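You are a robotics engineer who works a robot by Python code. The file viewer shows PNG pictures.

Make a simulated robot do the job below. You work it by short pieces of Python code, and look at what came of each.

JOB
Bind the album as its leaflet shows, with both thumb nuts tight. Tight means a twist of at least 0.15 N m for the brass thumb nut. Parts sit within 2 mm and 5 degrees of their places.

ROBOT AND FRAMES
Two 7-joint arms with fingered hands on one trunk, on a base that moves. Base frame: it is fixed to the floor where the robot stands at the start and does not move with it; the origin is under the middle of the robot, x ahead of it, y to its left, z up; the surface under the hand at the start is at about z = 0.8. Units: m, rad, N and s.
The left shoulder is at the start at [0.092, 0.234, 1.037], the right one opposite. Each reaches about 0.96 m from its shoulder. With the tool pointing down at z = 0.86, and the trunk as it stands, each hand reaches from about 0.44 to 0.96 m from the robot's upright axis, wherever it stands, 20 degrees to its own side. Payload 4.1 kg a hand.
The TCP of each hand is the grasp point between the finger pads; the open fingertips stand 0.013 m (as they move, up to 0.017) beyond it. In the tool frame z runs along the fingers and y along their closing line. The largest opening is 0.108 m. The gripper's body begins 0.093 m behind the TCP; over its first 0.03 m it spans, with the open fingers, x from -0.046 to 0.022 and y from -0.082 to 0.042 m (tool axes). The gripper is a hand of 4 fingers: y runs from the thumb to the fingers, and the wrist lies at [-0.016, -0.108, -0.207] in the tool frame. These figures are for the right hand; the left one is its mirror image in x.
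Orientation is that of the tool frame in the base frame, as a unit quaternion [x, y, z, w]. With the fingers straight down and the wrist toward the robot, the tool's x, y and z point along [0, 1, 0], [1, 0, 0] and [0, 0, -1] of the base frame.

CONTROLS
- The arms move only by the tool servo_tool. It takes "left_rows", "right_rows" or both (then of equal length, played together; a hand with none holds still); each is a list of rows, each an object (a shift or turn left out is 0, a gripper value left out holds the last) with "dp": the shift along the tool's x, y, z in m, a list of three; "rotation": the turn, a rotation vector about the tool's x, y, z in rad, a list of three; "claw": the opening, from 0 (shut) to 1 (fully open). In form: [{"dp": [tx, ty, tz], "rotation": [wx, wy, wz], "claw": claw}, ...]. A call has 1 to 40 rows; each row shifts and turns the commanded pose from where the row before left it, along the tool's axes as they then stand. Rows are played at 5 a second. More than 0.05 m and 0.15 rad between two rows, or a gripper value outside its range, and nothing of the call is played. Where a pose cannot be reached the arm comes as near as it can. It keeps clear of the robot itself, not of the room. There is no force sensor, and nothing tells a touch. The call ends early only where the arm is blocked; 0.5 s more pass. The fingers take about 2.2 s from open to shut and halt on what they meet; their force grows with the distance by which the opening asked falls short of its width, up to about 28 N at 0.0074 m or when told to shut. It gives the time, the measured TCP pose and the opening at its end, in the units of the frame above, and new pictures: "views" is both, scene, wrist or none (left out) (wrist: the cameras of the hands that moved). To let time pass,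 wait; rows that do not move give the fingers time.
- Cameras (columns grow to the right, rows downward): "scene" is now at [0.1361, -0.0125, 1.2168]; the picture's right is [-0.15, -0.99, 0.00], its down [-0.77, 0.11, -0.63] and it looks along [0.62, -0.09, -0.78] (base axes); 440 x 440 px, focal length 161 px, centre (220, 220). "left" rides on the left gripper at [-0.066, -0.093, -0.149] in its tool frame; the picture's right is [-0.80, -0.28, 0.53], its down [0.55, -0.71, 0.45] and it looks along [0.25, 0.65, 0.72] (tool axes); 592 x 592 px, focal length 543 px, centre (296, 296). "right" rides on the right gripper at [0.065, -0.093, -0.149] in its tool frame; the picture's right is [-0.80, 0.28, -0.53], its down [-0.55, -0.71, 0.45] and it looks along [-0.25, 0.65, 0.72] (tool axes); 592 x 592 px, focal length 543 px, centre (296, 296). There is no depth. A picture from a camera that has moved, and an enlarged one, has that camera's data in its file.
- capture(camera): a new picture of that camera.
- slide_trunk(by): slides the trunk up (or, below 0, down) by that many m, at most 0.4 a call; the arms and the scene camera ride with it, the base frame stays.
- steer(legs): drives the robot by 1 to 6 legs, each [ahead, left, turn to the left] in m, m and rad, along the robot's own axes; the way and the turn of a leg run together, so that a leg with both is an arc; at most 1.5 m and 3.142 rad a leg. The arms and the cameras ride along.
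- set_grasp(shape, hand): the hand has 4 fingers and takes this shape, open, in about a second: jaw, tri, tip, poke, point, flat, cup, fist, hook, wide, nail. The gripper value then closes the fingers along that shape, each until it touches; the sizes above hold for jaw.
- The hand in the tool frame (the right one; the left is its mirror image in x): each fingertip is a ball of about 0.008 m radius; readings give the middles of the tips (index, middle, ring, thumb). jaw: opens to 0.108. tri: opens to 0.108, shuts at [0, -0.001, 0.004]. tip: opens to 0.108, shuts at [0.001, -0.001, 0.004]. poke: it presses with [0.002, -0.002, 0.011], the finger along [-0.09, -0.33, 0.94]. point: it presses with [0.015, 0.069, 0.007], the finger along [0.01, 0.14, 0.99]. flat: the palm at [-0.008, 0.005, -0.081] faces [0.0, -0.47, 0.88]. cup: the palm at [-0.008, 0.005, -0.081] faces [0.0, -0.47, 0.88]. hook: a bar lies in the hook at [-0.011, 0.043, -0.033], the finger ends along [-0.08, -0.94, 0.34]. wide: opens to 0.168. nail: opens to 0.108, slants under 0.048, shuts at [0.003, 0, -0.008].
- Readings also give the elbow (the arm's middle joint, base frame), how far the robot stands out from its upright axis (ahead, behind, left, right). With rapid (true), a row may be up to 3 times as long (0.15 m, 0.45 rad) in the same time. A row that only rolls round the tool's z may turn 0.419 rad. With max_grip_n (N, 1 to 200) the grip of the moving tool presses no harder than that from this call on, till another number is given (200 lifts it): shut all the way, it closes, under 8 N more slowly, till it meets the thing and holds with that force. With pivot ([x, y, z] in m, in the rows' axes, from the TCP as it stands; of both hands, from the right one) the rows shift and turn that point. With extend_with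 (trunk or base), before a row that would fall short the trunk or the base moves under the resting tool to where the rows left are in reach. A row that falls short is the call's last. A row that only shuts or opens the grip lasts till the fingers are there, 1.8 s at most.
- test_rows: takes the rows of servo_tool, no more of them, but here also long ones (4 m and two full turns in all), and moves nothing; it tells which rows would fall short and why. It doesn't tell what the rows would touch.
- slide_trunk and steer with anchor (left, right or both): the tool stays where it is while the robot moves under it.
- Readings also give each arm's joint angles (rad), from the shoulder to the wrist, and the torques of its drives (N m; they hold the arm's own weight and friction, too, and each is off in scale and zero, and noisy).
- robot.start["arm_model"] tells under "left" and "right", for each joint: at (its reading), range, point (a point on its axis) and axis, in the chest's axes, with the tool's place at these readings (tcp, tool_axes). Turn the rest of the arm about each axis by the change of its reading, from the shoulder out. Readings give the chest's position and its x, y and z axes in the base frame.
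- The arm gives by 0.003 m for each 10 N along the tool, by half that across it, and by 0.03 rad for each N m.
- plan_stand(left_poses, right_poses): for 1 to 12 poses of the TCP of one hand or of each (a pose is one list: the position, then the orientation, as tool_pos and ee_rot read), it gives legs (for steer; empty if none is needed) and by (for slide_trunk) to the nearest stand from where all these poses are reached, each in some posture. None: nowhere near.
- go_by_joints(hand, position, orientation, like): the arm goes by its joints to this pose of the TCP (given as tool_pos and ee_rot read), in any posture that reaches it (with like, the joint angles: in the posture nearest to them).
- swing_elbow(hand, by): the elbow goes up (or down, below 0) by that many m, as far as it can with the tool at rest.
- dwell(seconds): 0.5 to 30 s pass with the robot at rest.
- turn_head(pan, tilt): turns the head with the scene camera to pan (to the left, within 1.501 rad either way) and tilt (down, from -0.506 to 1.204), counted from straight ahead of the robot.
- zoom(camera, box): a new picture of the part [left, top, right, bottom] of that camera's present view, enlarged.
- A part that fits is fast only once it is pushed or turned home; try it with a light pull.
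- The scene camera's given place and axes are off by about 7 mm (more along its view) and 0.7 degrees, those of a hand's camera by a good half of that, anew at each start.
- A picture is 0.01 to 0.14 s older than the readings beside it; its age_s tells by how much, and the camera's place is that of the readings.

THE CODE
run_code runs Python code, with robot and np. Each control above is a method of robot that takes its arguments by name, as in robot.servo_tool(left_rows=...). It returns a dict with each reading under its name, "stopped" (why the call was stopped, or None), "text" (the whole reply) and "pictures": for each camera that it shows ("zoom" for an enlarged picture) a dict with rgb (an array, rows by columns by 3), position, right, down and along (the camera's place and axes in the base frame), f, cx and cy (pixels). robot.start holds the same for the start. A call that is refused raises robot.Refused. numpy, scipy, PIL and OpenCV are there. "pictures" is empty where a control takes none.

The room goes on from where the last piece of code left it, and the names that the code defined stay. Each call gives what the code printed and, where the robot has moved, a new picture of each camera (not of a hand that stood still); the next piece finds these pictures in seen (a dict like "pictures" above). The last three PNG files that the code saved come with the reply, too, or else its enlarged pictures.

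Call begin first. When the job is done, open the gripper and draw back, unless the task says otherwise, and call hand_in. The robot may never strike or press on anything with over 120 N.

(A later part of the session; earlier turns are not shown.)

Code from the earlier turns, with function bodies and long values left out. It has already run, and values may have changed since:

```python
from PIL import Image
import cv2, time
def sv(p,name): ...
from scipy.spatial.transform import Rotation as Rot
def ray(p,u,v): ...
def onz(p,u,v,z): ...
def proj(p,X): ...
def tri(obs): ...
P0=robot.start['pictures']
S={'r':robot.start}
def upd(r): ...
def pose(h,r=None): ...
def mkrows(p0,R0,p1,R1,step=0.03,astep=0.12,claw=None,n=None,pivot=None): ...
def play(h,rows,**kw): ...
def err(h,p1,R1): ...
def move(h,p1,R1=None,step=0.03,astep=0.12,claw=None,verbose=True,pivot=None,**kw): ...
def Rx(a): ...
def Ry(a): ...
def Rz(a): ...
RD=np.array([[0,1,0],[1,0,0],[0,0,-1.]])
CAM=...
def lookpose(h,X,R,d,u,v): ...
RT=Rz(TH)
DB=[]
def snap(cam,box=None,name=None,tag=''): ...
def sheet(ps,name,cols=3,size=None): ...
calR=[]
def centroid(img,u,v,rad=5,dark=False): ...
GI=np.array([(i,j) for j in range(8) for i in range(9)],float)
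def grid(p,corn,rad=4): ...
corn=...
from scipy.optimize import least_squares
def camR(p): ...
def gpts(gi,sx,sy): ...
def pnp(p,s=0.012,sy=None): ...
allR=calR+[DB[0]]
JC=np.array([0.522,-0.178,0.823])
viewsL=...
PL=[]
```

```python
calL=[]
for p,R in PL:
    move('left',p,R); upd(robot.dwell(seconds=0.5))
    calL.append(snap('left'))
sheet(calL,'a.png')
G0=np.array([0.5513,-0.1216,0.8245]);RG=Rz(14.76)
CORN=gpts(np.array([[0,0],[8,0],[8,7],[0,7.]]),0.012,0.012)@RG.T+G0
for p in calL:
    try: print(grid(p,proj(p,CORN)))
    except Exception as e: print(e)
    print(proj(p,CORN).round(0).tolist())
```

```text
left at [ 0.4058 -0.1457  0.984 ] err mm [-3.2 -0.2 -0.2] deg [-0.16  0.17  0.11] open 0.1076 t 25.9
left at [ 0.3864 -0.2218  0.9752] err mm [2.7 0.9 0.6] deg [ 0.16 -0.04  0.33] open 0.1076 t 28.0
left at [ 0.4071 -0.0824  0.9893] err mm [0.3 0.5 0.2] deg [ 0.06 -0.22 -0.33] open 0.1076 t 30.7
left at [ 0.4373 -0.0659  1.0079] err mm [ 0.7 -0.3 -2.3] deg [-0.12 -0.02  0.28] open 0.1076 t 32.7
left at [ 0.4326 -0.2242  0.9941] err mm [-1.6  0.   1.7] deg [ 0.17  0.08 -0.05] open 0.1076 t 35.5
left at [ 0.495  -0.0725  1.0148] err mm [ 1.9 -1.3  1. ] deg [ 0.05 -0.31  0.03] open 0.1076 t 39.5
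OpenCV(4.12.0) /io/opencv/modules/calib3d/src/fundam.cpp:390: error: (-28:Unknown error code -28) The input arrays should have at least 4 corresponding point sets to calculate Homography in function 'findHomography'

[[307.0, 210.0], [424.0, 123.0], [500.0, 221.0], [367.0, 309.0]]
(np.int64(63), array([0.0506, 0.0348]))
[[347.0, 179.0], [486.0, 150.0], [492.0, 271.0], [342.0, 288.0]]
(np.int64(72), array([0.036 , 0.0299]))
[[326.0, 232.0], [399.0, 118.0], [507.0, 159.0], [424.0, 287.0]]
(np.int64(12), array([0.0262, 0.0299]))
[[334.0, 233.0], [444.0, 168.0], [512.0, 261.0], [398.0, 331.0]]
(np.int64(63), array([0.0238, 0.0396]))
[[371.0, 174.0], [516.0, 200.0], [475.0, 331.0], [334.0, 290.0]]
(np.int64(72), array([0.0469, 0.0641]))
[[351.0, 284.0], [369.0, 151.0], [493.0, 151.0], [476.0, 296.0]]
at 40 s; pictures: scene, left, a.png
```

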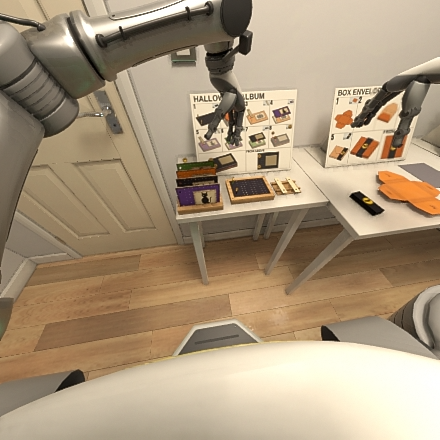

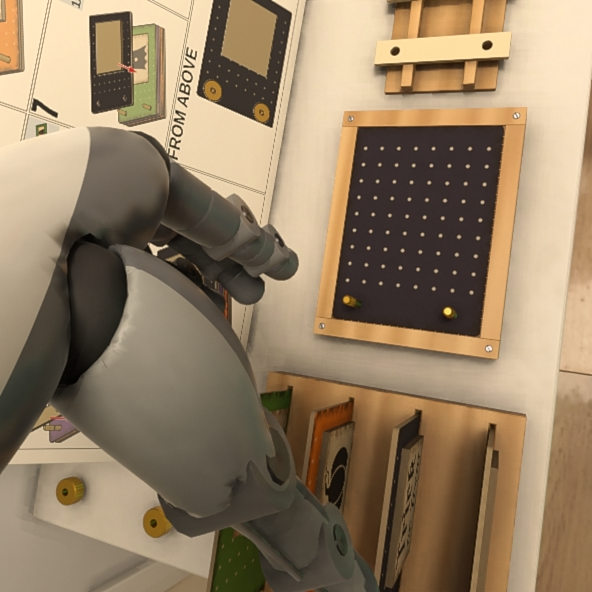

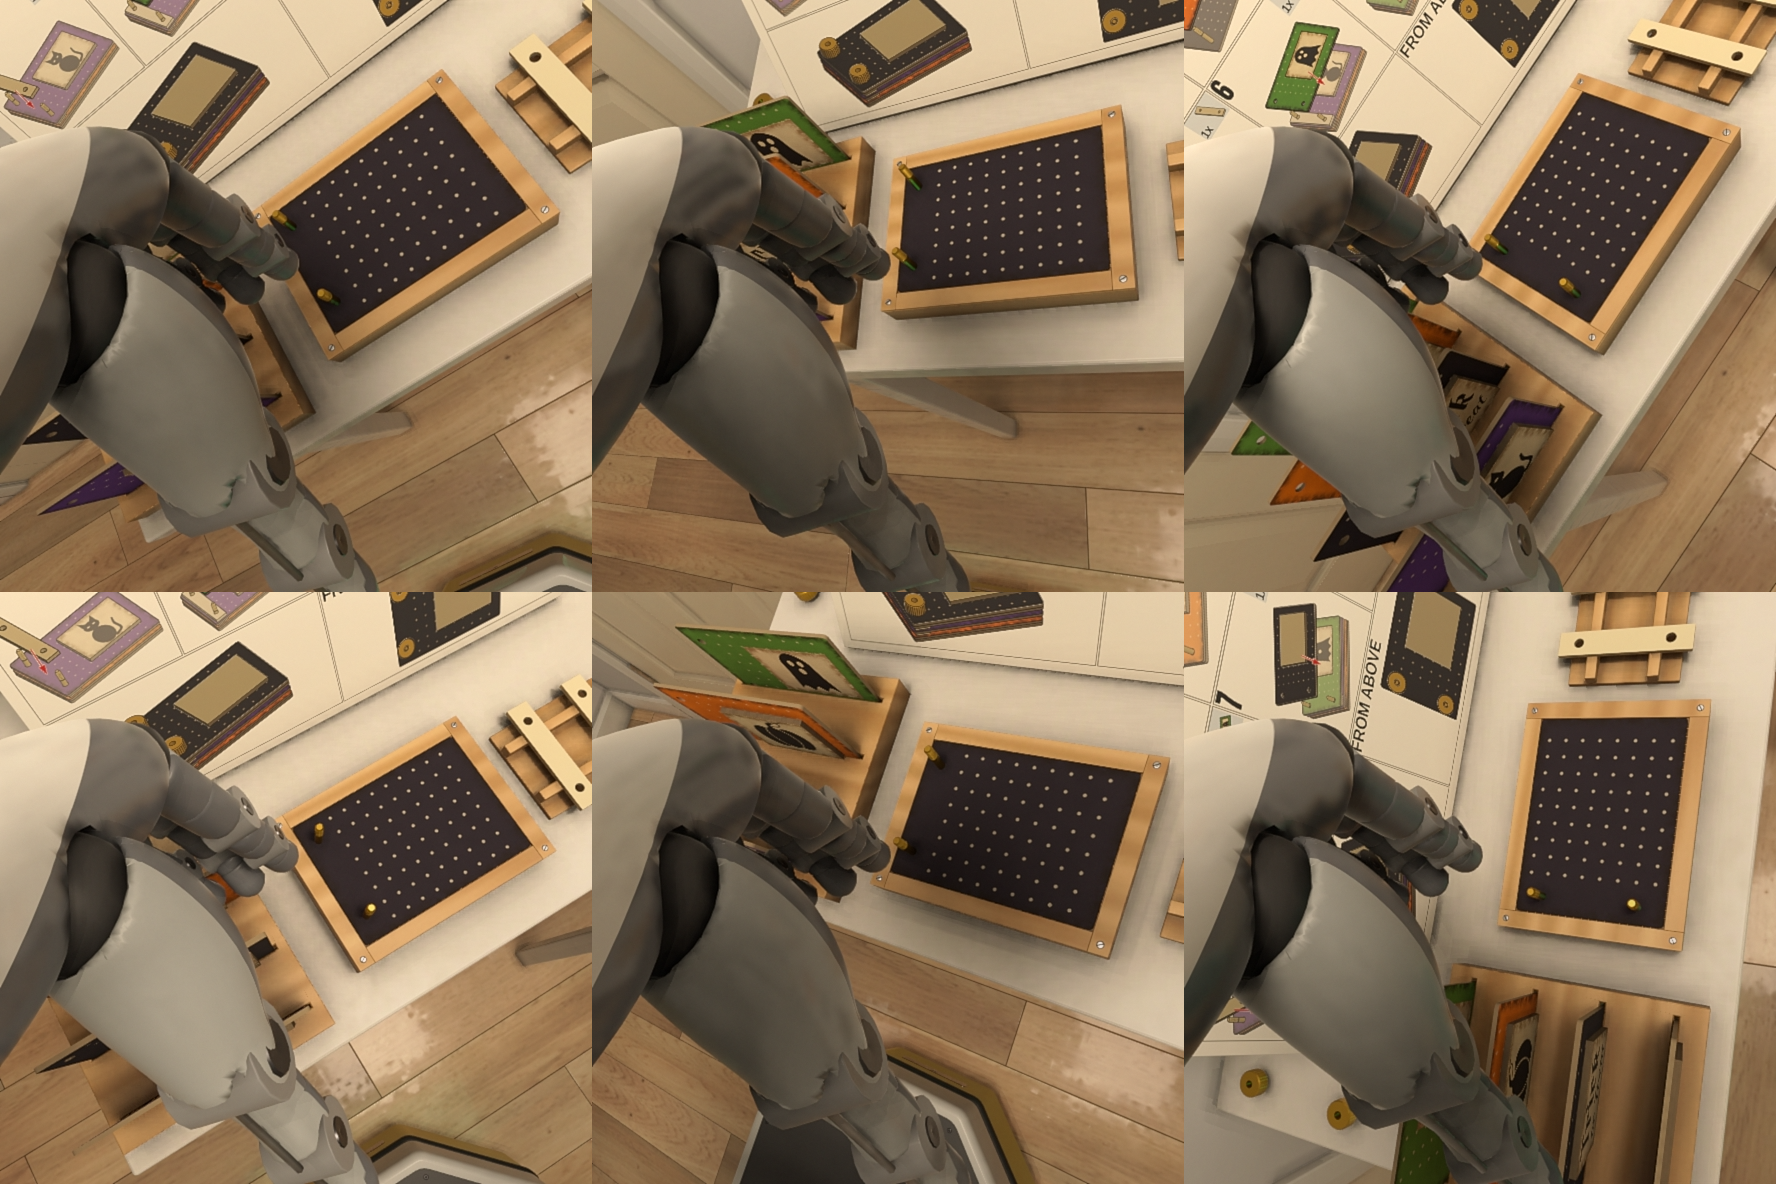

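```python
from scipy import ndimage as ndi
def autogrid(p,corn,rng=14,rad=4):
    g=p['rgb'].astype(float).mean(2); g=ndi.gaussian_filter(g,1.5)-ndi.median_filter(g,11); g=np.clip(g,0,30)
    H=cv2.getPerspectiveTransform(np.float32([[0,0],[8,0],[8,7],[0,7]]),np.float32(corn))
    q=cv2.perspectiveTransform(GI[None],H)[0]
    best=max(((ndi.map_coordinates(g,[q[:,1]+dv-.5,q[:,0]+du-.5],order=1).sum(),du,dv) for du in range(-rng,rng+1) for dv in range(-rng,rng+1)))
    return best[1:],grid(p,np.array(corn)+best[1:],rad)
for p in calL: print(autogrid(p,proj(p,CORN)))
allv=allR+calL
for p in allv: p['pnp']=pnp(p)
def he(x,src):
    Rg=Rot.from_rotvec(x[0:3]).as_matrix()@RG; g=x[3:6]; s=x[6]; out=[]
    for p in allv:
        k=7 if p['cam']=='right' else 13
        Rc,tc,_=p['pnp']; Rt=Rg@Rc; pt=g+Rg@tc*s
        if src=='cam': Rm,pm=camR(p),p['position']
        else:
            U,_,V=np.linalg.svd(CAM[p['cam']]['A']); Rm=p['tR']@U@V; pm=p['tp']+p['tR']@CAM[p['cam']]['p']
        R2=Rm@Rot.from_rotvec(x[k:k+3]).as_matrix(); p2=pm+Rm@x[k+3:k+6]
        out.append(np.r_[(p2-pt)*1000,Rot.from_matrix(R2@Rt.T).as_rotvec()*300])
    return np.array(out)
for src in ['tool','cam']:
    x0=np.r_[0,0,0,G0,1,np.zeros(12)]
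    sol=least_squares(lambda x:he(x,src).ravel(),x0)
    print(src,sol.x); print(he(sol.x,src).round(2))
    J=sol.jac; print('sd',np.sqrt(np.diag(np.linalg.inv(J.T@J)))*np.sqrt(2*sol.cost/(len(sol.fun)-19)))
HE=sol.x
```

```text
((-3, -7), (np.int64(72), array([0.0261, 0.0356])))
((-1, -10), (np.int64(72), array([0.0529, 0.0331])))
((-4, -5), (np.int64(72), array([0.036 , 0.0299])))
((-4, -6), (np.int64(72), array([0.0278, 0.0326])))
((3, -11), (np.int64(72), array([0.0251, 0.042 ])))
((-4, -3), (np.int64(72), array([0.0469, 0.0641])))
tool [-0.001   0.0015  0.0005  0.5542 -0.119   0.8248  1.0028  0.002  -0.     -0.0036 -0.0016 -0.0025 -0.0001  0.0003  0.0016 -0.0032 -0.0023  0.0043 -0.0039]
[[ 0.15 -0.05 -0.95  0.46  0.16  0.15]
 [-0.18 -0.06  0.14  0.08 -0.15 -0.3 ]
 [ 0.04 -0.09  0.93 -0.84  0.13  0.13]
 [ 0.2  -0.03  0.06 -0.48  0.16 -0.3 ]
 [-0.01  0.14  0.37  0.18 -0.42  0.16]
 [-0.68  1.01 -0.01  0.26  0.25 -0.38]
 [ 0.82 -0.15 -0.4   0.59 -0.55  0.06]
 [-1.77  0.44  0.05  0.28 -0.25 -0.32]
 [ 0.45 -0.2   0.53 -0.4  -0.15  0.5 ]
 [-0.77 -0.65  0.87  0.23  0.28 -0.11]
 [ 0.06 -0.1  -0.73 -0.32 -0.18 -0.44]
 [ 0.31  0.22 -1.06  0.33  0.09 -0.25]
 [ 1.39 -0.49  0.19  0.02 -0.01  0.63]]
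sd [0.0009 0.001  0.0015 0.0005 0.0005 0.0008 0.0063 0.0012 0.0012 0.0014 0.0008 0.0005 0.0024 0.0012 0.0012 0.0015 0.0008 0.0005 0.0027]
cam [ 0.0003  0.0003 -0.0013  0.5541 -0.1194  0.8248  0.9921  0.001   0.0009  0.0017 -0.0017 -0.0043  0.0034  0.0011  0.002  -0.0047 -0.0017  0.004   0.0009]
[[-0.16  0.85  0.05 -0.25 -0.02  0.07]
 [ 0.94  0.04 -0.24 -0.41 -0.12 -0.22]
 [-0.78  0.5   0.42  0.19  0.43  0.05]
 [ 0.24 -0.89 -0.5   0.29  0.17 -0.32]
 [-0.92  0.16  0.17 -0.2   0.05  0.25]
 [-0.24 -0.07 -0.39 -0.44 -0.28 -0.15]
 [ 0.61 -1.12  0.49  0.42  0.43  0.57]
 [ 0.07  0.04  0.35 -0.11  0.39 -0.02]
 [ 0.14  0.6  -0.95  0.07 -0.32 -0.15]
 [ 0.34 -0.2   0.58  0.18  0.04  0.13]
 [-0.7   0.61  0.58  0.28 -0.12 -0.11]
 [ 0.5  -0.45 -0.51 -0.28 -0.14 -0.18]
 [-0.05 -0.07 -0.07 -0.12 -0.23  0.33]]
sd [0.0008 0.0008 0.0013 0.0004 0.0004 0.0007 0.0054 0.001  0.001  0.0012 0.0007 0.0004 0.0021 0.001  0.001  0.0013 0.0006 0.0004 0.0023]
at 40 s; pictures: none, as the robot has not moved
```

```python
# nominal camera-in-tool from the mean of all pictures, then true offset
for h in CAM:
    ps=[p for p in allv if p['cam']==h]
    CAM[h]['p']=np.round(np.mean([p['tR'].T@(p['position']-p['tp']) for p in ps],0),4)
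    print(h,CAM[h]['p'])
CAM['right']['p']=np.array([0.0654,-0.0934,-0.1488]);CAM['left']['p']=np.array([-0.0656,-0.0934,-0.1488])
Am=Rot.from_matrix([p['tR'].T@camR(p) for p in allR]+[np.diag([-1,1,1])@p['tR'].T@camR(p)@np.diag([-1,1,1]) for p in calL]).mean().as_matrix()
CAM['right']['A']=Am; CAM['left']['A']=np.diag([-1,1,1])@Am@np.diag([-1,1,1]); print(Am)
def toolavg(p):
    c=CAM[p['cam']]
    R2=camR(p)@c['A'].T
    R=Rot.from_matrix([p['tR'],R2]).mean().as_matrix()
    return (p['tp']+p['position']-R@c['p'])/2,R
def he2(x):
    Rg=Rz(x[0]); g=x[1:4]; out=[]
    for p in allv:
        k=4 if p['cam']=='right' else 10
        Rc,tc,_=p['pnp']; Rt=Rg@Rc; pt=g+Rg@tc
        tp,tR=toolavg(p)
        R2=tR@CAM[p['cam']]['A']@Rot.from_rotvec(x[k:k+3]).as_matrix(); p2=tp+tR@(CAM[p['cam']]['p']+x[k+3:k+6])
        out.append(np.r_[(p2-pt)*1000,Rot.from_matrix(R2@Rt.T).as_rotvec()*450])
    return np.array(out)
sol=least_squares(lambda x:he2(x).ravel(),np.r_[14.76,G0,np.zeros(12)],x_scale=np.r_[50,np.ones(15)])
print(sol.x);print(he2(sol.x).std(0)); J=sol.jac; print('sd',np.sqrt(np.diag(np.linalg.inv(J.T@J)))*np.sqrt(2*sol.cost/(len(sol.fun)-16)))
x=sol.x; RJ=Rz(x[0]); OJ=x[1:4].copy()
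for h,k in (('right',4),('left',10)):
    CAM[h]['At']=CAM[h]['A']@Rot.from_rotvec(x[k:k+3]).as_matrix(); CAM[h]['pt']=CAM[h]['p']+x[k+3:k+6]
def toJ(X): return (np.asarray(X)-OJ)@RJ
def frJ(X): return np.asarray(X)@RJ.T+OJ
def mkcam(p,R,t): 
    q=dict(p); q.update(position=t,right=R[:,0],down=R[:,1],along=R[:,2]); return q
def camJ(p):
    "camera in jig frame: exact if the grid was fitted"
    if 'pnp' in p: return mkcam(p,p['pnp'][0],p['pnp'][1])
    if p['cam']=='scene':
        return mkcam(p,RJ.T@camR(p)@SC['R'],toJ(p['position']+camR(p)@SC['t']))
    tp,tR=toolavg(p); c=CAM[p['cam']]
    return mkcam(p,RJ.T@tR@c['At'],toJ(tp+tR@c['pt']))
def camT(p):
    c=CAM[p['cam']]; return mkcam(p,c['At'],c['pt'])
Rv=[camJ(p) for p in calR];Lv=[camJ(p) for p in calL];R0=camJ(DB[0]);L0=camJ(DB[1])
def T(name,*obs):
    X,e=tri(obs); print(name,np.round(X*1000,1),'res',np.round(np.abs(e).max(),1)); return X
T('screw FL',(Rv[1],607-592,257),(Rv[5],39.5,369.5),(Lv[0],331.5,348),(Lv[5],488.5,348.5),(Rv[2],1217-1184,58.5))
T('screw FR',(Rv[0],250.5,301),(Rv[4],796-592,947.5-592),(Lv[0],544.5,209.5),(Lv[5],516.5,116))
T('screw BR',(Rv[1],870-592,129.5),(Rv[5],237.5,120.5),(Lv[0],437,80),(Lv[5],350.5,118.5))
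T('screw BL',(Rv[1],622-592,67),(Rv[4],688-592,675-592),(Lv[4],929.5-592,730-592),(Lv[5],322,326))
T('post B',(Rv[1],663-592,78),(Rv[3],91.5,628-592),(Rv[5],21,177),(Lv[3],319,827-592))
T('post F',(Rv[1],658-592,188),(Rv[3],36,658-592),(Rv[5],63.5,303),(Lv[3],369.5,908-592))
T('sp1 B',(Rv[1],935-592,180),(Rv[5],315,146.5),(Lv[5],395,51),(R0,336.5,364.5),(Rv[3],361,776-592))
T('sp1 F',(Rv[4],898.5-592,959.5-592),(Lv[5],487.5,45),(R0,294.5,453),(Rv[2],1468.5-1184,352.5))
T('nut B',(L0,242.5,149),(Lv[5],67,491))
T('nut F',(L0,284.5,229.5),(Lv[5],153,523))
T('green TL',(L0,268,319),(Lv[4],678-592,627-592))
T('green TR',(L0,480,174),(Lv[4],831-592,636-592))
T('orange TL',(L0,303,394),(Lv[2],1271-1184,503),(Lv[4],656-592,686-592))
T('orange TR',(L0,537,243),(Lv[4],803-592,707-592))
T('black TL',(L0,340,474),(Lv[2],1314-1184,560))
```

```text
right [ 0.0652 -0.0943 -0.1477]
left [-0.0664 -0.0937 -0.1492]
[[-0.7977 -0.5492 -0.249 ]
 [ 0.2829 -0.7055  0.6498]
 [-0.5326  0.4479  0.7182]]
[14.7371  0.5544 -0.119   0.825   0.0017  0.0005  0.0009  0.0026  0.0026 -0.0001  0.0007  0.0014 -0.0057  0.0033 -0.0039 -0.0011]
[0.4478 0.3731 0.4076 0.3267 0.2337 0.363 ]
sd [0.0498 0.0002 0.0002 0.0005 0.0005 0.0004 0.0008 0.0003 0.0003 0.0005 0.0005 0.0004 0.0009 0.0003 0.0003 0.0005]
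screw FL [-98.6  34.6  -0.3] res 0.5
screw FR [ -98.4 -118.3    0. ] res 0.3
screw BR [  13.9 -117.5    1.1] res 0.9
screw BL [14.5 34.5 -0.6] res 0.6
post B [-9.8 16.3 28.8] res 0.4
post F [-73.5  16.4  29.1] res 1.1
sp1 B [ -10.  -171.8   -6.9] res 0.4
sp1 F [ -74.1 -171.8   -6.9] res 0.4
nut B [232.4 206.9 -16.1] res 1.2
nut F [136.9 208.4 -12.7] res 0.1
green TL [ 32.7 221.6  78.1] res 0.8
green TR [34.3 82.9 76.1] res 1.5
orange TL [-15.3 222.5  77.8] res 0.6
orange TR [-15.   83.3  78.7] res 0.5
black TL [-60.7 223.9  76.3] res 0.1
at 40 s; pictures: none, as the robot has not moved
```

```python
def zoomat(base,X,half=49,name=None):
    "zoom round jig-frame point X; base = full picture at this same robot pose"
    u,v=proj(camJ(base),np.array(X,float)); W=base['rgb'].shape[0]
    u=int(np.clip(round(u),half,W-half)); v=int(np.clip(round(v),half,W-half))
    p=snap(base['cam'],[u-half,v-half,u+half,v+half],name)
    if 'pnp' in base: p['pnp']=base['pnp']
    return p
PB=np.array([-0.010,0.0163,0.029]);PF=np.array([-0.074,0.0163,0.029])
b=calL[5]
zs=[zoomat(b,PB),zoomat(b,PF),zoomat(b,[-0.074,-0.172,-0.007]),zoomat(b,[-0.015,0.09,0.07]),zoomat(b,[-0.061,0.09,0.07]),zoomat(b,[-0.11,0.09,0.07])]
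sheet(zs,'a.png')
for z in zs: print(z['f'],z['cx'],z['cy'])
Z1=zs
```

```text
3277.7 -12.1 271.8
3277.7 -622.2 199.3
3277.7 -857.8 1788.1
3277.7 169.1 -465.1
3277.7 -320.2 -567.8
3277.7 -900.1 -688.7
at 40 s; pictures: a.png
```

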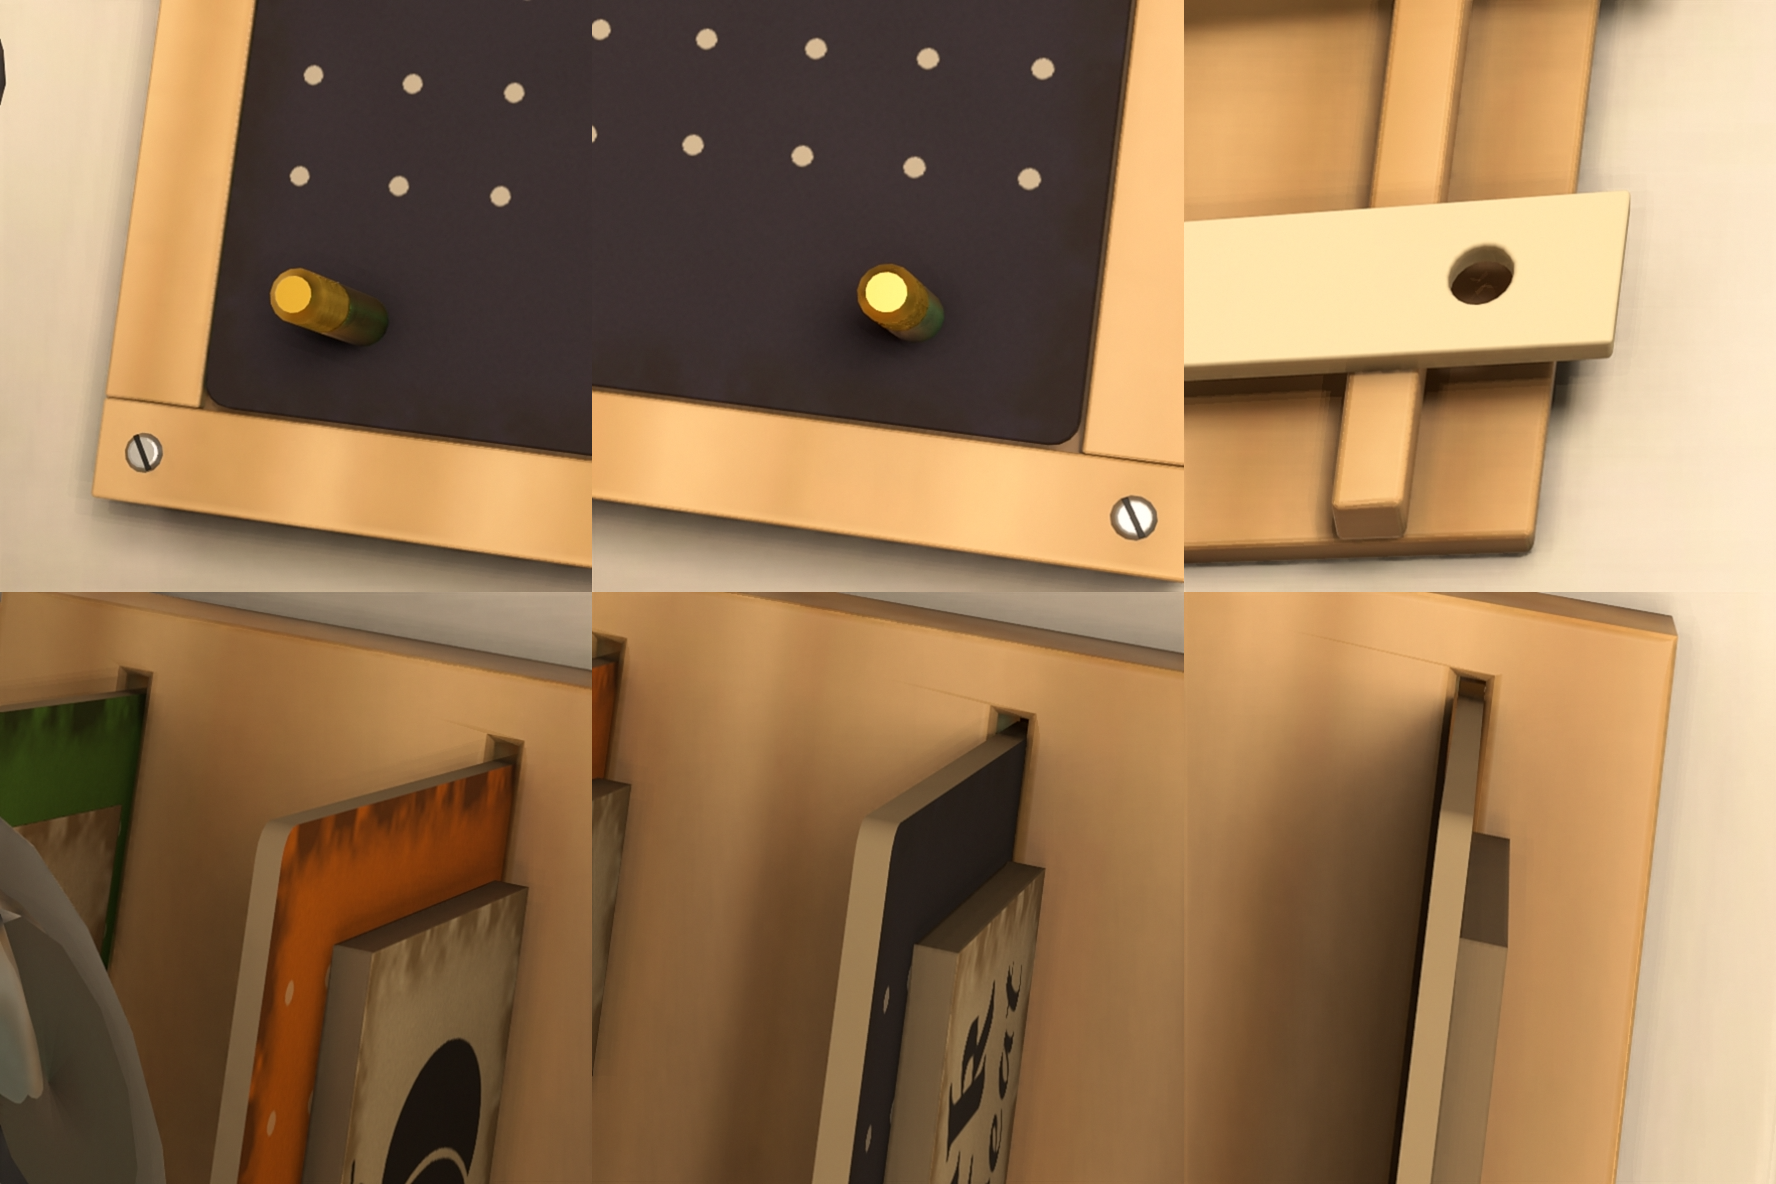

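```python
ZJ=[camJ(z) for z in Z1]
def mm(x): return np.round(np.asarray(x)*1000,2)
print('postB',mm(onz(ZJ[0],293,293.5,0.029)),'postF',mm(onz(ZJ[1],886.5-592,292,0.029)))
print('post top dia',mm(onz(ZJ[1],866-592,292,0.029)-onz(ZJ[1],907-592,292,0.029)),mm(onz(ZJ[1],858-592,292,0.027)-onz(ZJ[1],915-592,292,0.027)))
print('screws',mm(onz(ZJ[0],144,453,0.0)),mm(onz(ZJ[1],1134-592,518,0.0)))
print('dot',mm(onz(ZJ[0],300,176,0.0)))
print('cover edge',mm(onz(ZJ[0],300,417,0.0)),mm(onz(ZJ[0],226,200,0.0)),mm(onz(ZJ[1],1098-592,250,0.0)))
print('hole',mm(onz(ZJ[2],1448-1184,276,-0.007)),mm(onz(ZJ[2],1515-1184,272,-0.007)),mm(onz(ZJ[2],1486-1184,244,-0.007)),mm(onz(ZJ[2],1477-1184,304,-0.007)))
print('spacer corners',mm(onz(ZJ[2],1630-1184,192,-0.007)),mm(onz(ZJ[2],1614-1184,344,-0.007)))
print('orange top',mm(onz(ZJ[3],257,850-592,0.078)),mm(onz(ZJ[3],283,854-592,0.078)))
print('black top',mm(onz(ZJ[4],858-592,850-592,0.078)),mm(onz(ZJ[4],890-592,854-592,0.078)))
print('purple top',mm(onz(ZJ[5],1438-1184,850-592,0.078)),mm(onz(ZJ[5],1470-1184,854-592,0.078)))
print('purple plaque',mm(onz(ZJ[5],1460-1184,939-592,0.060)),mm(onz(ZJ[5],1507-1184,946-592,0.060)))
print('orange plaque',mm(onz(ZJ[3],334,946-592,0.060)),mm(onz(ZJ[3],372,952-592,0.060)))
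print('slot',[mm(onz(ZJ[3],u,v-592,0.0)) for u,v in [(488,735),(524,742),(120,667),(153,672)]],[mm(onz(ZJ[4],u-592,v-592,0.0)) for u,v in [(991,706),(1036,714)]],[mm(onz(ZJ[5],u-1184,v-592,0.0)) for u,v in [(1450,666),(1502,676)]])
pk=snap('right'); sc=snap('scene',[185,85,305,205],'a.png')
T('leaflet BR',(camJ(pk),195,264),(Rv[1],1007-592,123),(Rv[5],377,37))
T('leaflet BL',(L0,386,234),(Lv[4],786-592,633-592))
T('leaflet 8 line',(camJ(pk),247,177),(Rv[1],1030-592,42))
T('sp2 B',(camJ(pk),104,294),(Rv[5],373,140),(Rv[1],986-592,195))
T('sp2 F',(camJ(pk),58,359),(Rv[2],1517-1184,426))
T('table corner',(camJ(pk),140,520),(Rv[1],1140-592,400))
```

```text
postB [-9.92 15.9  29.  ] postF [-73.99  15.97  29.  ]
post top dia [3.94 0.47 0.  ] [5.51 0.66 0.  ]
screws [14.35 34.54  0.  ] [-98.53  34.52   0.  ]
dot [-0.02 -0.01  0.  ]
cover edge [-3.98 27.96  0.  ] [8.58 3.7  0.  ] [-91.78   6.83   0.  ]
hole [ -70.45 -171.94   -7.  ] [ -77.7  -171.91   -7.  ] [ -74.17 -175.48   -7.  ] [ -74.   -168.37   -7.  ]
spacer corners [ -88.96 -180.49   -7.  ] [ -89.21 -162.69   -7.  ]
orange top [-13.3   85.94  78.  ] [-15.84  85.82  78.  ]
black top [-59.66  85.99  78.  ] [-62.43  85.78  78.  ]
purple top [-106.37   86.36   78.  ] [-108.81   86.15   78.  ]
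purple plaque [-108.59   96.24   60.  ] [-112.36   95.99   60.  ]
orange plaque [-16.23  96.27  60.  ] [-20.08  96.07  60.  ]
slot [array([-12.18,  80.23,   0.  ]), array([-16.46,  80.27,   0.  ]), array([33.73, 80.25,  0.  ]), array([29.46, 80.12,  0.  ])] [array([-57.72,  80.18,   0.  ]), array([-62.57,  80.15,   0.  ])] [array([-103.84,   80.  ,    0.  ]), array([-108.92,   80.04,    0.  ])]
leaflet BR [  73.7 -270.8  -21.4] res 2.0
leaflet BL [ 47.  140.7  55.1] res 0.5
leaflet 8 line [ 134.1 -267.5   30.9] res 14.9
sp2 B [ -12.8 -221.2   -8.8] res 1.4
sp2 F [ -79.  -220.9   -4.9] res 1.5
table corner [-164.3 -317.4   13.9] res 15.6
at 40 s; pictures: a.png
```

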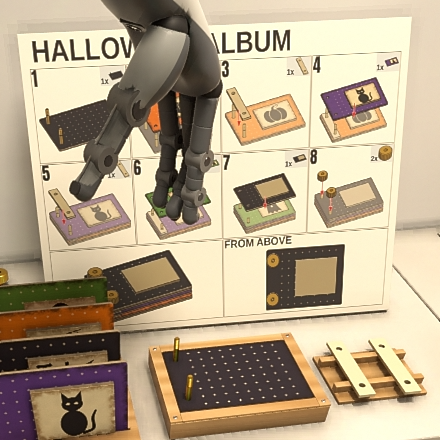

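```python
SC={'R':np.eye(3),'t':np.zeros(3)}
CJ=gpts(np.array([[0,0],[8,0],[8,7],[0,7.]]),0.012,0.012)
s6=snap('scene',[216,152,290,226],'a.png')
print(autogrid(s6,proj(camJ(s6),CJ),rng=20,rad=3))
s6['pnp']=pnp(s6); print(s6['pnp'][1],toJ(s6['position']),s6['pnp'][2], np.degrees(Rot.from_matrix((RJ.T@camR(s6)).T@s6['pnp'][0]).as_rotvec()))
SC['R']=(RJ.T@camR(s6)).T@s6['pnp'][0]; SC['t']=camR(s6).T@(frJ(s6['pnp'][1])-s6['position']); print(SC)
scJ=camJ(sc)
print('BL',mm(onz(L0,386,234,-0.023)),'BR',mm(onz(camJ(pk),195,264,-0.023)), mm(onz(scJ,387,311,-0.023)))
T('leaflet TR',(scJ,413,17),(camJ(dict(P0['right'],cam='right',tp=pose('right',robot.start)[0],tR=pose('right',robot.start)[1])),423,196))
T('nut8 icon',(scJ,385,153),(camJ(pk),293,92))
T('nut8 a',(scJ,322,176),(camJ(pk),205,52),(R0,560,118))
T('FA nut',(scJ,273,260),(camJ(pk),89,99),(R0,387,163),(Rv[4],989-592,635-592))
print('table front',mm(onz(Rv[1],10,367,-0.024)),mm(onz(Rv[1],360,372,-0.024)), 'right edge',mm(onz(camJ(pk),140,520,-0.024)),mm(onz(camJ(pk),301,182,-0.024)))
T('jig corner low',(Lv[0],558,225),(Rv[3],262,852-592),(Lv[1],1138-592,298))
print('table BL',mm(onz(L0,205,148,-0.024)), 'robot',toJ([-0.116,-0.1305,0.8]))
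```

```text
((6, 18), (np.int64(72), array([0.0489, 0.0951])))
[-0.5203  0.1422  0.3973] [-0.517   0.1427  0.3916] 0.07635504835436537 [ 0.8127 -0.5524  0.0135]
{'R': array([[ 1.    , -0.0003, -0.0096],
       [ 0.0002,  0.9999, -0.0142],
       [ 0.0096,  0.0142,  0.9999]]), 't': array([ 0.001 , -0.0012, -0.0063])}
BL [ 86.69 144.51 -23.  ] BR [  72.4  -271.05  -23.  ] [  74.74 -272.67  -23.  ]
leaflet TR [ 223.1 -272.9  238.9] res 7.0
nut8 icon [ 157.3 -255.2  129.9] res 1.2
nut8 a [ 150.6 -181.6  113.3] res 1.0
FA nut [ 108.9 -124.2   38.8] res 1.6
table front [-147.18   32.39  -24.  ] [-147.53 -177.63  -24.  ] right edge [-144.13 -327.65  -24.  ] [ 264.39 -329.07  -24.  ]
jig corner low [-104.  -124.9  -22.4] res 4.8
table BL [271.15 240.   -24.  ] robot [-0.6513  0.1594 -0.025 ]
at 40 s; pictures: a.png
```

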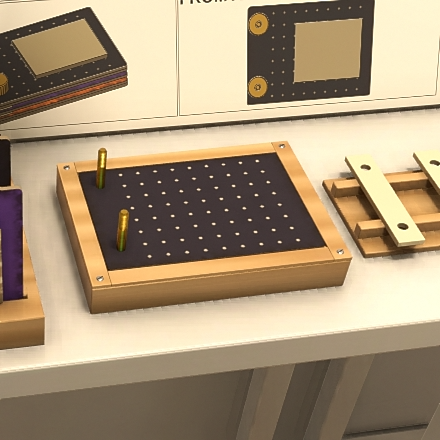

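```python
AM=robot.start['arm_model']
def fk(h,q):
    m=AM[h]; R=np.eye(3); t=np.zeros(3); pts=[]
    for i in range(7):
        a=np.array(m['axis'][i]);a=a/np.linalg.norm(a); p=np.array(m['point'][i]); pts.append(R@p+t)
        Ri=Rot.from_rotvec(a*(q[i]-m['at'][i])).as_matrix()
        t=t+R@(p-Ri@p); R=R@Ri
    return R@np.array(m['tcp'])+t,R@np.array(m['tool_axes']).T,pts
def chest():
    return np.array(S['r']['chest position']),np.array(S['r']['chest axes'])
for h in ('left','right'):
    p,R,pts=fk(h,S['r'][h+'_joint angles']); c,A=chest(); print(c+A@p,c+A.T@p,pose(h)[0])
def poseJ(h):
    p,R=pose(h); return toJ(p),RJ.T@R
def moveJ(h,p,R=None,**kw):
    return move(h,frJ(np.array(p,float)),None if R is None else RJ@R,**kw)
def testJ(h,way,full=False):
    p0,R0_=pose(h); rows=[]; idx=[]
    for p,R in way:
        p1,R1=frJ(np.array(p,float)),RJ@R
        rows+=mkrows(p0,R0_,p1,R1,step=0.2,astep=0.5); p0,R0_=p1,R1; idx.append(len(rows))
    t=robot.test_rows(**{h+'_rows':rows})['text']; print(idx,t if full else t.split('fingertips')[0])
AL=20
RGr=Rx(-AL)@np.array([[0,0,1],[1,0,0],[0,1,0.]]).T
RPl=Rx(-12)@Ry(90)@RGr
print(RGr,RPl)
testJ('right',[([-0.05,-0.12,0.18],RGr),([-0.016,0.04,0.076],RGr),([-0.016,0.108,0.05],RGr),([-0.016,0.108,0.16],RGr),([-0.06,-0.09,0.16],RGr),([-0.04,-0.09,0.14],RPl),([-0.02,-0.09,0.03],RPl)])
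testJ('right',[([-0.05,-0.12,0.18],RGr),([-0.11,0.04,0.076],RGr),([-0.11,0.108,0.05],RGr),([-0.11,0.108,0.16],RGr),([-0.06,-0.09,0.16],RGr),([-0.04,-0.09,0.14],RPl),([-0.02,-0.09,0.03],RPl)])
print(S['r']['text'])
```

```text
[ 0.445  -0.3654  1.0235] [ 0.489  -0.0723  1.0186] [ 0.4946 -0.0722  1.0146]
[ 0.2533 -0.6944  1.0592] [ 0.4772 -0.4529  1.0537] [ 0.4793 -0.4531  1.0508]
[[ 0.      1.      0.    ]
 [ 0.342   0.      0.9397]
 [ 0.9397  0.     -0.342 ]] [[ 0.9397  0.     -0.342 ]
 [ 0.3345 -0.2079  0.9192]
 [-0.0711 -0.9781 -0.1954]]
[3, 4, 5, 6, 8, 12, 13] every row is in reach
right 
[3, 5, 6, 7, 9, 13, 14] every row is in reach
right 
time: 40.0
left_tool_pos: [0.4946, -0.0722, 1.0146]
left_ee_rot: [0.869, 0.446, -0.097, -0.191]
left_opening: 0.1076
left_shape: jaw
left_fingertips: [[-0.0092, 0.0609, 0.0036], [0.0101, 0.0619, 0.0044], [0.0282, 0.0623, -0.0001], [0.0073, -0.0607, 0.0021]]
left_joint angles: [1.871, 0.468, -1.169, 1.41, 1.773, -1.566, 0.501]
left_joint torques: [18.26, 6.43, 8.19, -3.68, -1.13, 0.26, -0.2]
left_elbow: [0.2665, 0.2014, 1.1738]
right_tool_pos: [0.4793, -0.4531, 1.0508]
right_ee_rot: [0.614, 0.789, -0.001, -0.004]
right_opening: 0.1078
right_shape: jaw
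right_fingertips: [[0.0087, 0.0608, 0.0046], [-0.01, 0.0626, 0.0046], [-0.0275, 0.0625, -0.0003], [-0.0072, -0.061, 0.002]]
right_joint angles: [1.426, 1.937, -1.047, 1.801, -1.339, 1.244, -2.85]
right_joint torques: [7.9, 3.51, 8.49, -3.77, 0.84, -0.76, 0.15]
right_elbow: [0.1222, -0.6857, 1.1646]
trunk travel left (down, up): [-0.525, 0.415]
robot x, y, heading: [-0.116, -0.1305, 0.246]
stands out: [0.69, 0.289, 0.311, 0.673]
chest position: [-0.1119, -0.1319, 1.0176]
chest axes: [[0.9694, 0.2454, -0.0036], [-0.2454, 0.9694, 0.0023], [0.0041, -0.0013, 1.0]]
head pan, tilt: [-0.148, 0.883]
at 40 s; pictures: scene
```

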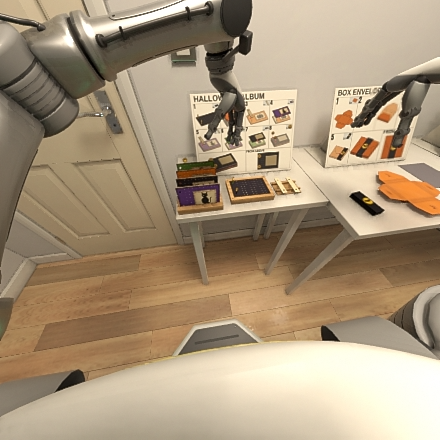

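```python
LPARK=(np.array([-0.15,0.40,0.22]),Rz(-40)@Ry(5)@RD)
testJ('left',[LPARK])
moveJ('left',*LPARK)
def frame(z,x):
    z=np.array(z,float);z/=np.linalg.norm(z); x=np.array(x,float); x=x-z*(x@z); x/=np.linalg.norm(x)
    return np.array([x,np.cross(z,x),z]).T
pp=np.array([-0.15,0.03,0.2]); d=np.array([-0.52,0.142,0.397])-(pp+[0,-0.06,0]); d/=np.linalg.norm(d)
zz=np.array([0,1,0.]);zz-=d*(zz@d)
Rs=frame(zz,-d)
testJ('right',[([-0.15,-0.15,0.2],RGr),(pp,Rs)])
moveJ('right',[-0.15,-0.15,0.2],RGr); moveJ('right',pp,Rs,claw=0.06)
def grip(h,claw,n=1,**kw):
    r=play(h,[{'claw':float(claw)}]*n,**kw); print(h,'opening',r[h+'_opening'],r[h+'_fingertips']); return r
grip('right',0.06)
def toolgrid(p,h,x=0,ys=np.arange(-0.06,0.061,0.02),zs=np.arange(-0.16,0.021,0.02),scale=2):
    im=cv2.resize(p['rgb'],None,fx=scale,fy=scale,interpolation=cv2.INTER_CUBIC); c=camJ(p); tp,tR=poseJ(h)
    for y in ys:
        a,b=proj(c,np.array([[x,y,zs[0]],[x,y,zs[-1]]])@tR.T+tp)*scale
        cv2.line(im,tuple(a.astype(int)),tuple(b.astype(int)),(255,0,0) if abs(y)<1e-6 else (0,200,255),1)
    for z in zs:
        a,b=proj(c,np.array([[x,ys[0],z],[x,ys[-1],z]])@tR.T+tp)*scale
        cv2.line(im,tuple(a.astype(int)),tuple(b.astype(int)),(255,0,0) if abs(z)<1e-6 else (0,200,255),1)
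    return im
b=snap('scene'); z=zoomat(b,pp+Rs@[0,-0.01,-0.06],45)
Image.fromarray(toolgrid(z,'right',x=-0.01)).save('a.png')
```

```text
[2] every row is in reach
left 
left at [0.3052 0.2318 1.0449] err mm [-2.4  2.1 -0.1] deg [-0.04  0.08 -0.41] open 0.1076 t 43.0
[3, 8] right hand would fall short: row 3, 4 (row 3: joint 3, 7 at its end (1 is at the shoulder); short by 0.038 m and 0.297 rad; another posture of the arm reaches the last pose; with extend_with the robot looks for a place from which the rows are in reach)
right 
right at [ 0.4543 -0.3349  1.0311] err mm [  6.8 -32.7   6.1] deg [-15.57  -4.2   -0.74] open 0.1078 t 45.7
right at [ 0.4019 -0.1281  1.0246] err mm [ 0.2  0.  -0.4] deg [-0.22  0.22  0.17] open 0.0055 t 50.6
right opening 0.0055 [[0.0086, 0.0113, 0.0038], [-0.0098, 0.0111, 0.0036], [-0.0273, 0.0118, -0.0002], [0.0002, -0.0115, 0.0038]]
at 51 s; pictures: scene, right, left, a.png
```

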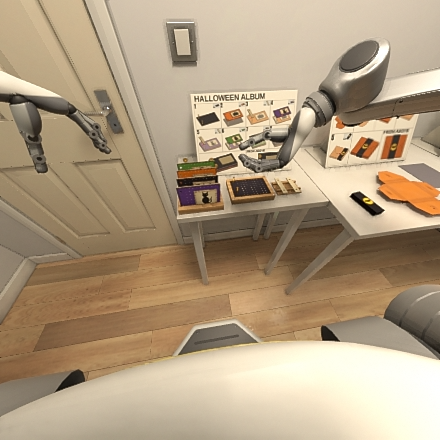

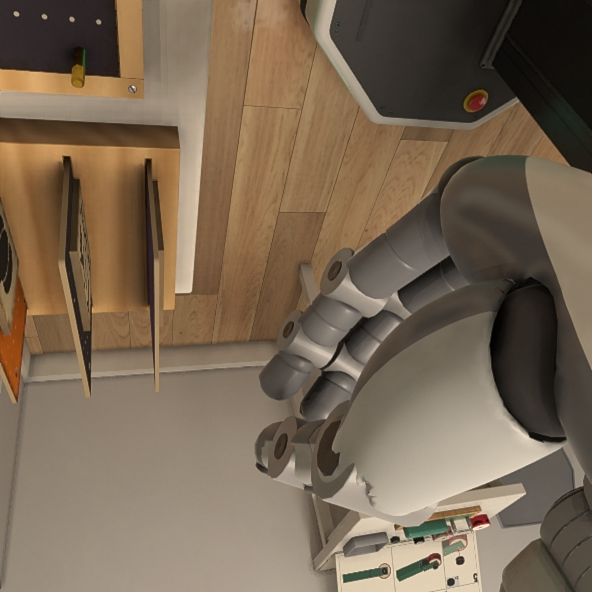

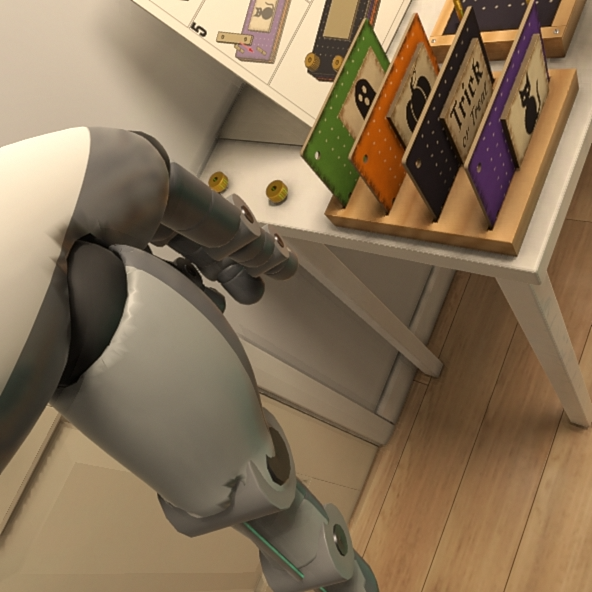

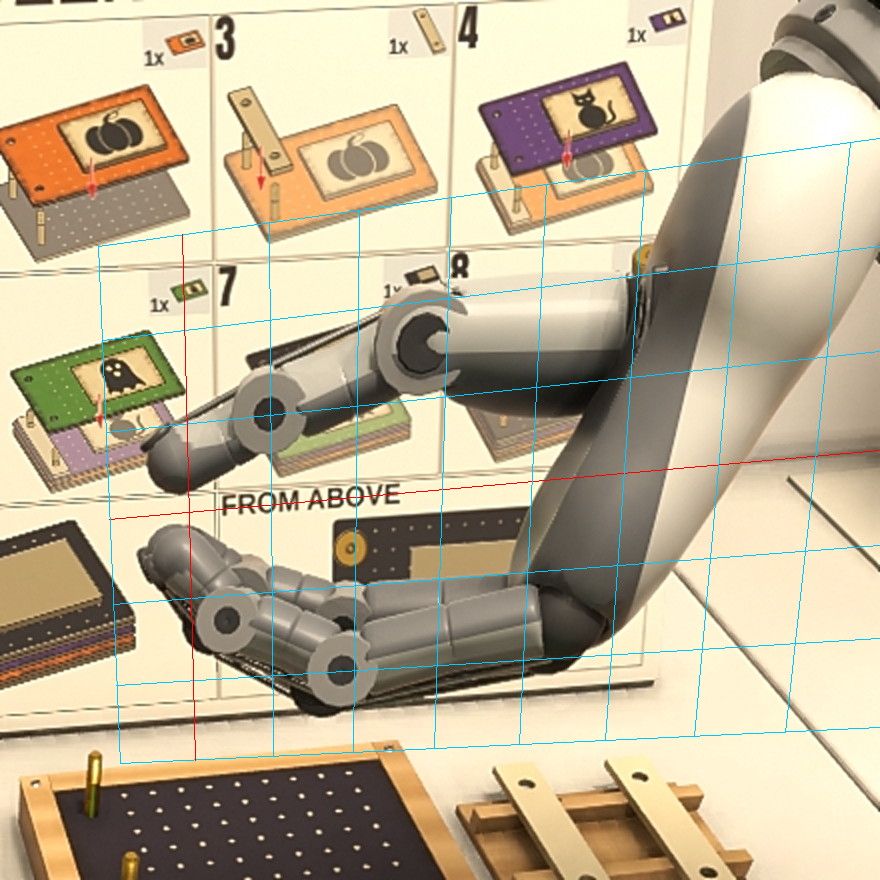

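```python
def testJ(h,way,full=False):
    p0,R0_=pose(h); rows=[]; idx=[]
    for p,R in way:
        p1,R1=frJ(np.array(p,float)),RJ@R
        rows+=mkrows(p0,R0_,p1,R1,step=0.2,astep=0.5); p0,R0_=p1,R1; idx.append(len(rows))
    t=robot.test_rows(**{h+'_rows':rows})['text']; ok=t.startswith('every row')
    print(idx,t if full else t.split('\n')[0]); return ok
ims=[]
for c in (0.06,0.17):
    grip('right',c)
    b=snap('scene'); z=zoomat(b,pp+Rs@[0,0.0,-0.025],37)
    im=toolgrid(z,'right',x=-0.01,ys=np.arange(-0.05,0.061,0.01),zs=np.arange(-0.06,0.021,0.01),scale=3)
    ims.append(im[250:1070,250:1070])
sheet(ims,'a.png')
print(S['r']['right_joint angles'])
```

```text
right opening 0.0055 [[0.0086, 0.0113, 0.0038], [-0.0098, 0.0111, 0.0036], [-0.0273, 0.0118, -0.0002], [0.0002, -0.0115, 0.0038]]
right opening 0.0165 [[0.0098, 0.0174, 0.0034], [-0.0105, 0.0172, 0.0039], [-0.0266, 0.0172, 0.0007], [-0.0012, -0.0184, 0.0037]]
[2.126, 1.508, -2.147, 2.061, -0.337, 0.833, -0.717]
at 52 s; pictures: scene, right, a.png
```

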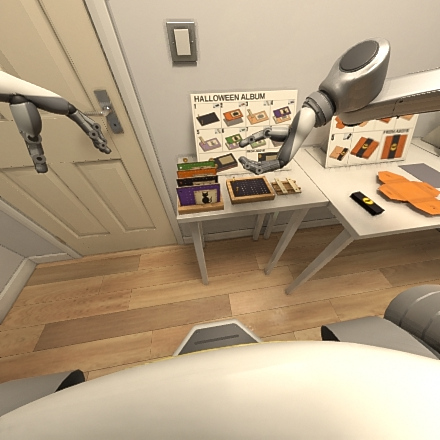

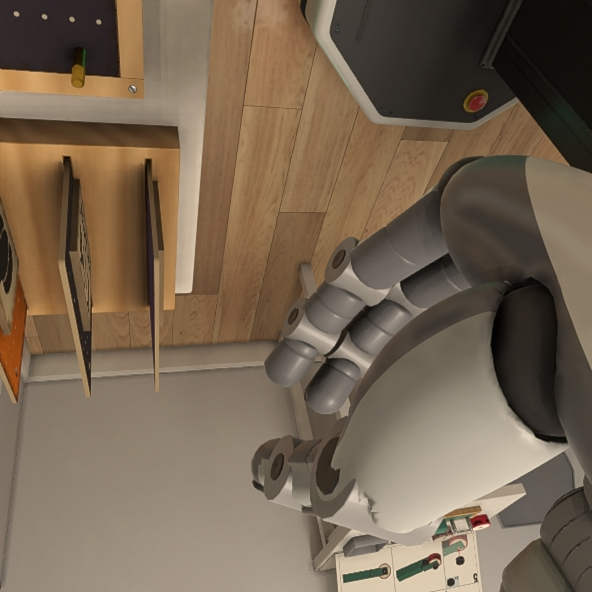

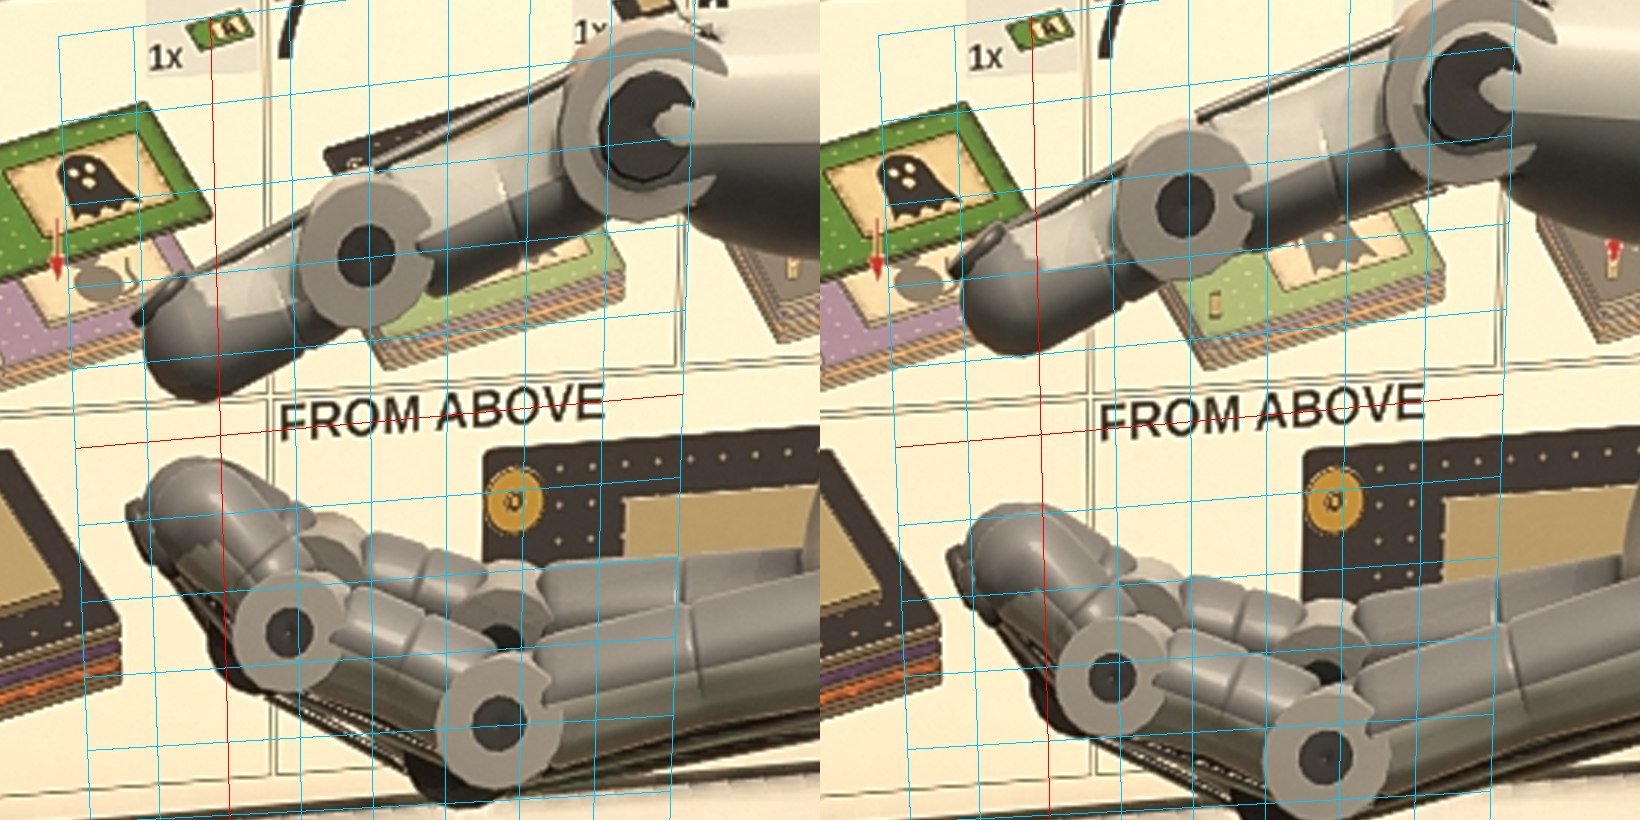

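```python
G_or=np.array([-0.0168,0.099,0.052])
pre=G_or-RGr[:,2]*0.05
way=[([-0.03,0.0,0.18],RGr),(pre+[0,0,0.03],RGr),(pre,RGr),(G_or,RGr),(G_or+[0,0,0.11],RGr)]
if testJ('right',way):
    moveJ('right',*way[0],claw=0.14); print(S['r']['right_joint angles'])
    moveJ('right',*way[1]); moveJ('right',*way[2],step=0.015)
    print(poseJ('right')[0],S['r']['right_joint angles'],toJ(S['r']['right_elbow']))
```

```text
[5, 6, 7, 8, 9] every row is in reach
right at [ 0.5274 -0.1284  1.0045] err mm [ 2.  -1.8 -0.5] deg [ 0.03 -0.03 -0.38] open 0.0141 t 56.2
[1.08, 1.426, -1.117, 1.888, -0.639, 0.243, -2.726]
right at [ 0.5227 -0.0731  0.9232] err mm [-2.3 -0.2 -0.9] deg [ 0.09 -0.08  0.27] open 0.0141 t 57.5
right at [ 0.5249 -0.0724  0.8934] err mm [-0.1  0.5 -0.7] deg [-0.08 -0.03 -0.27] open 0.0141 t 58.4
[-0.0167  0.0526  0.0684] [0.934, 1.201, -1.117, 1.815, -0.904, 0.124, -2.655] [-0.3528 -0.3921  0.1498]
at 58 s; pictures: scene, right
```

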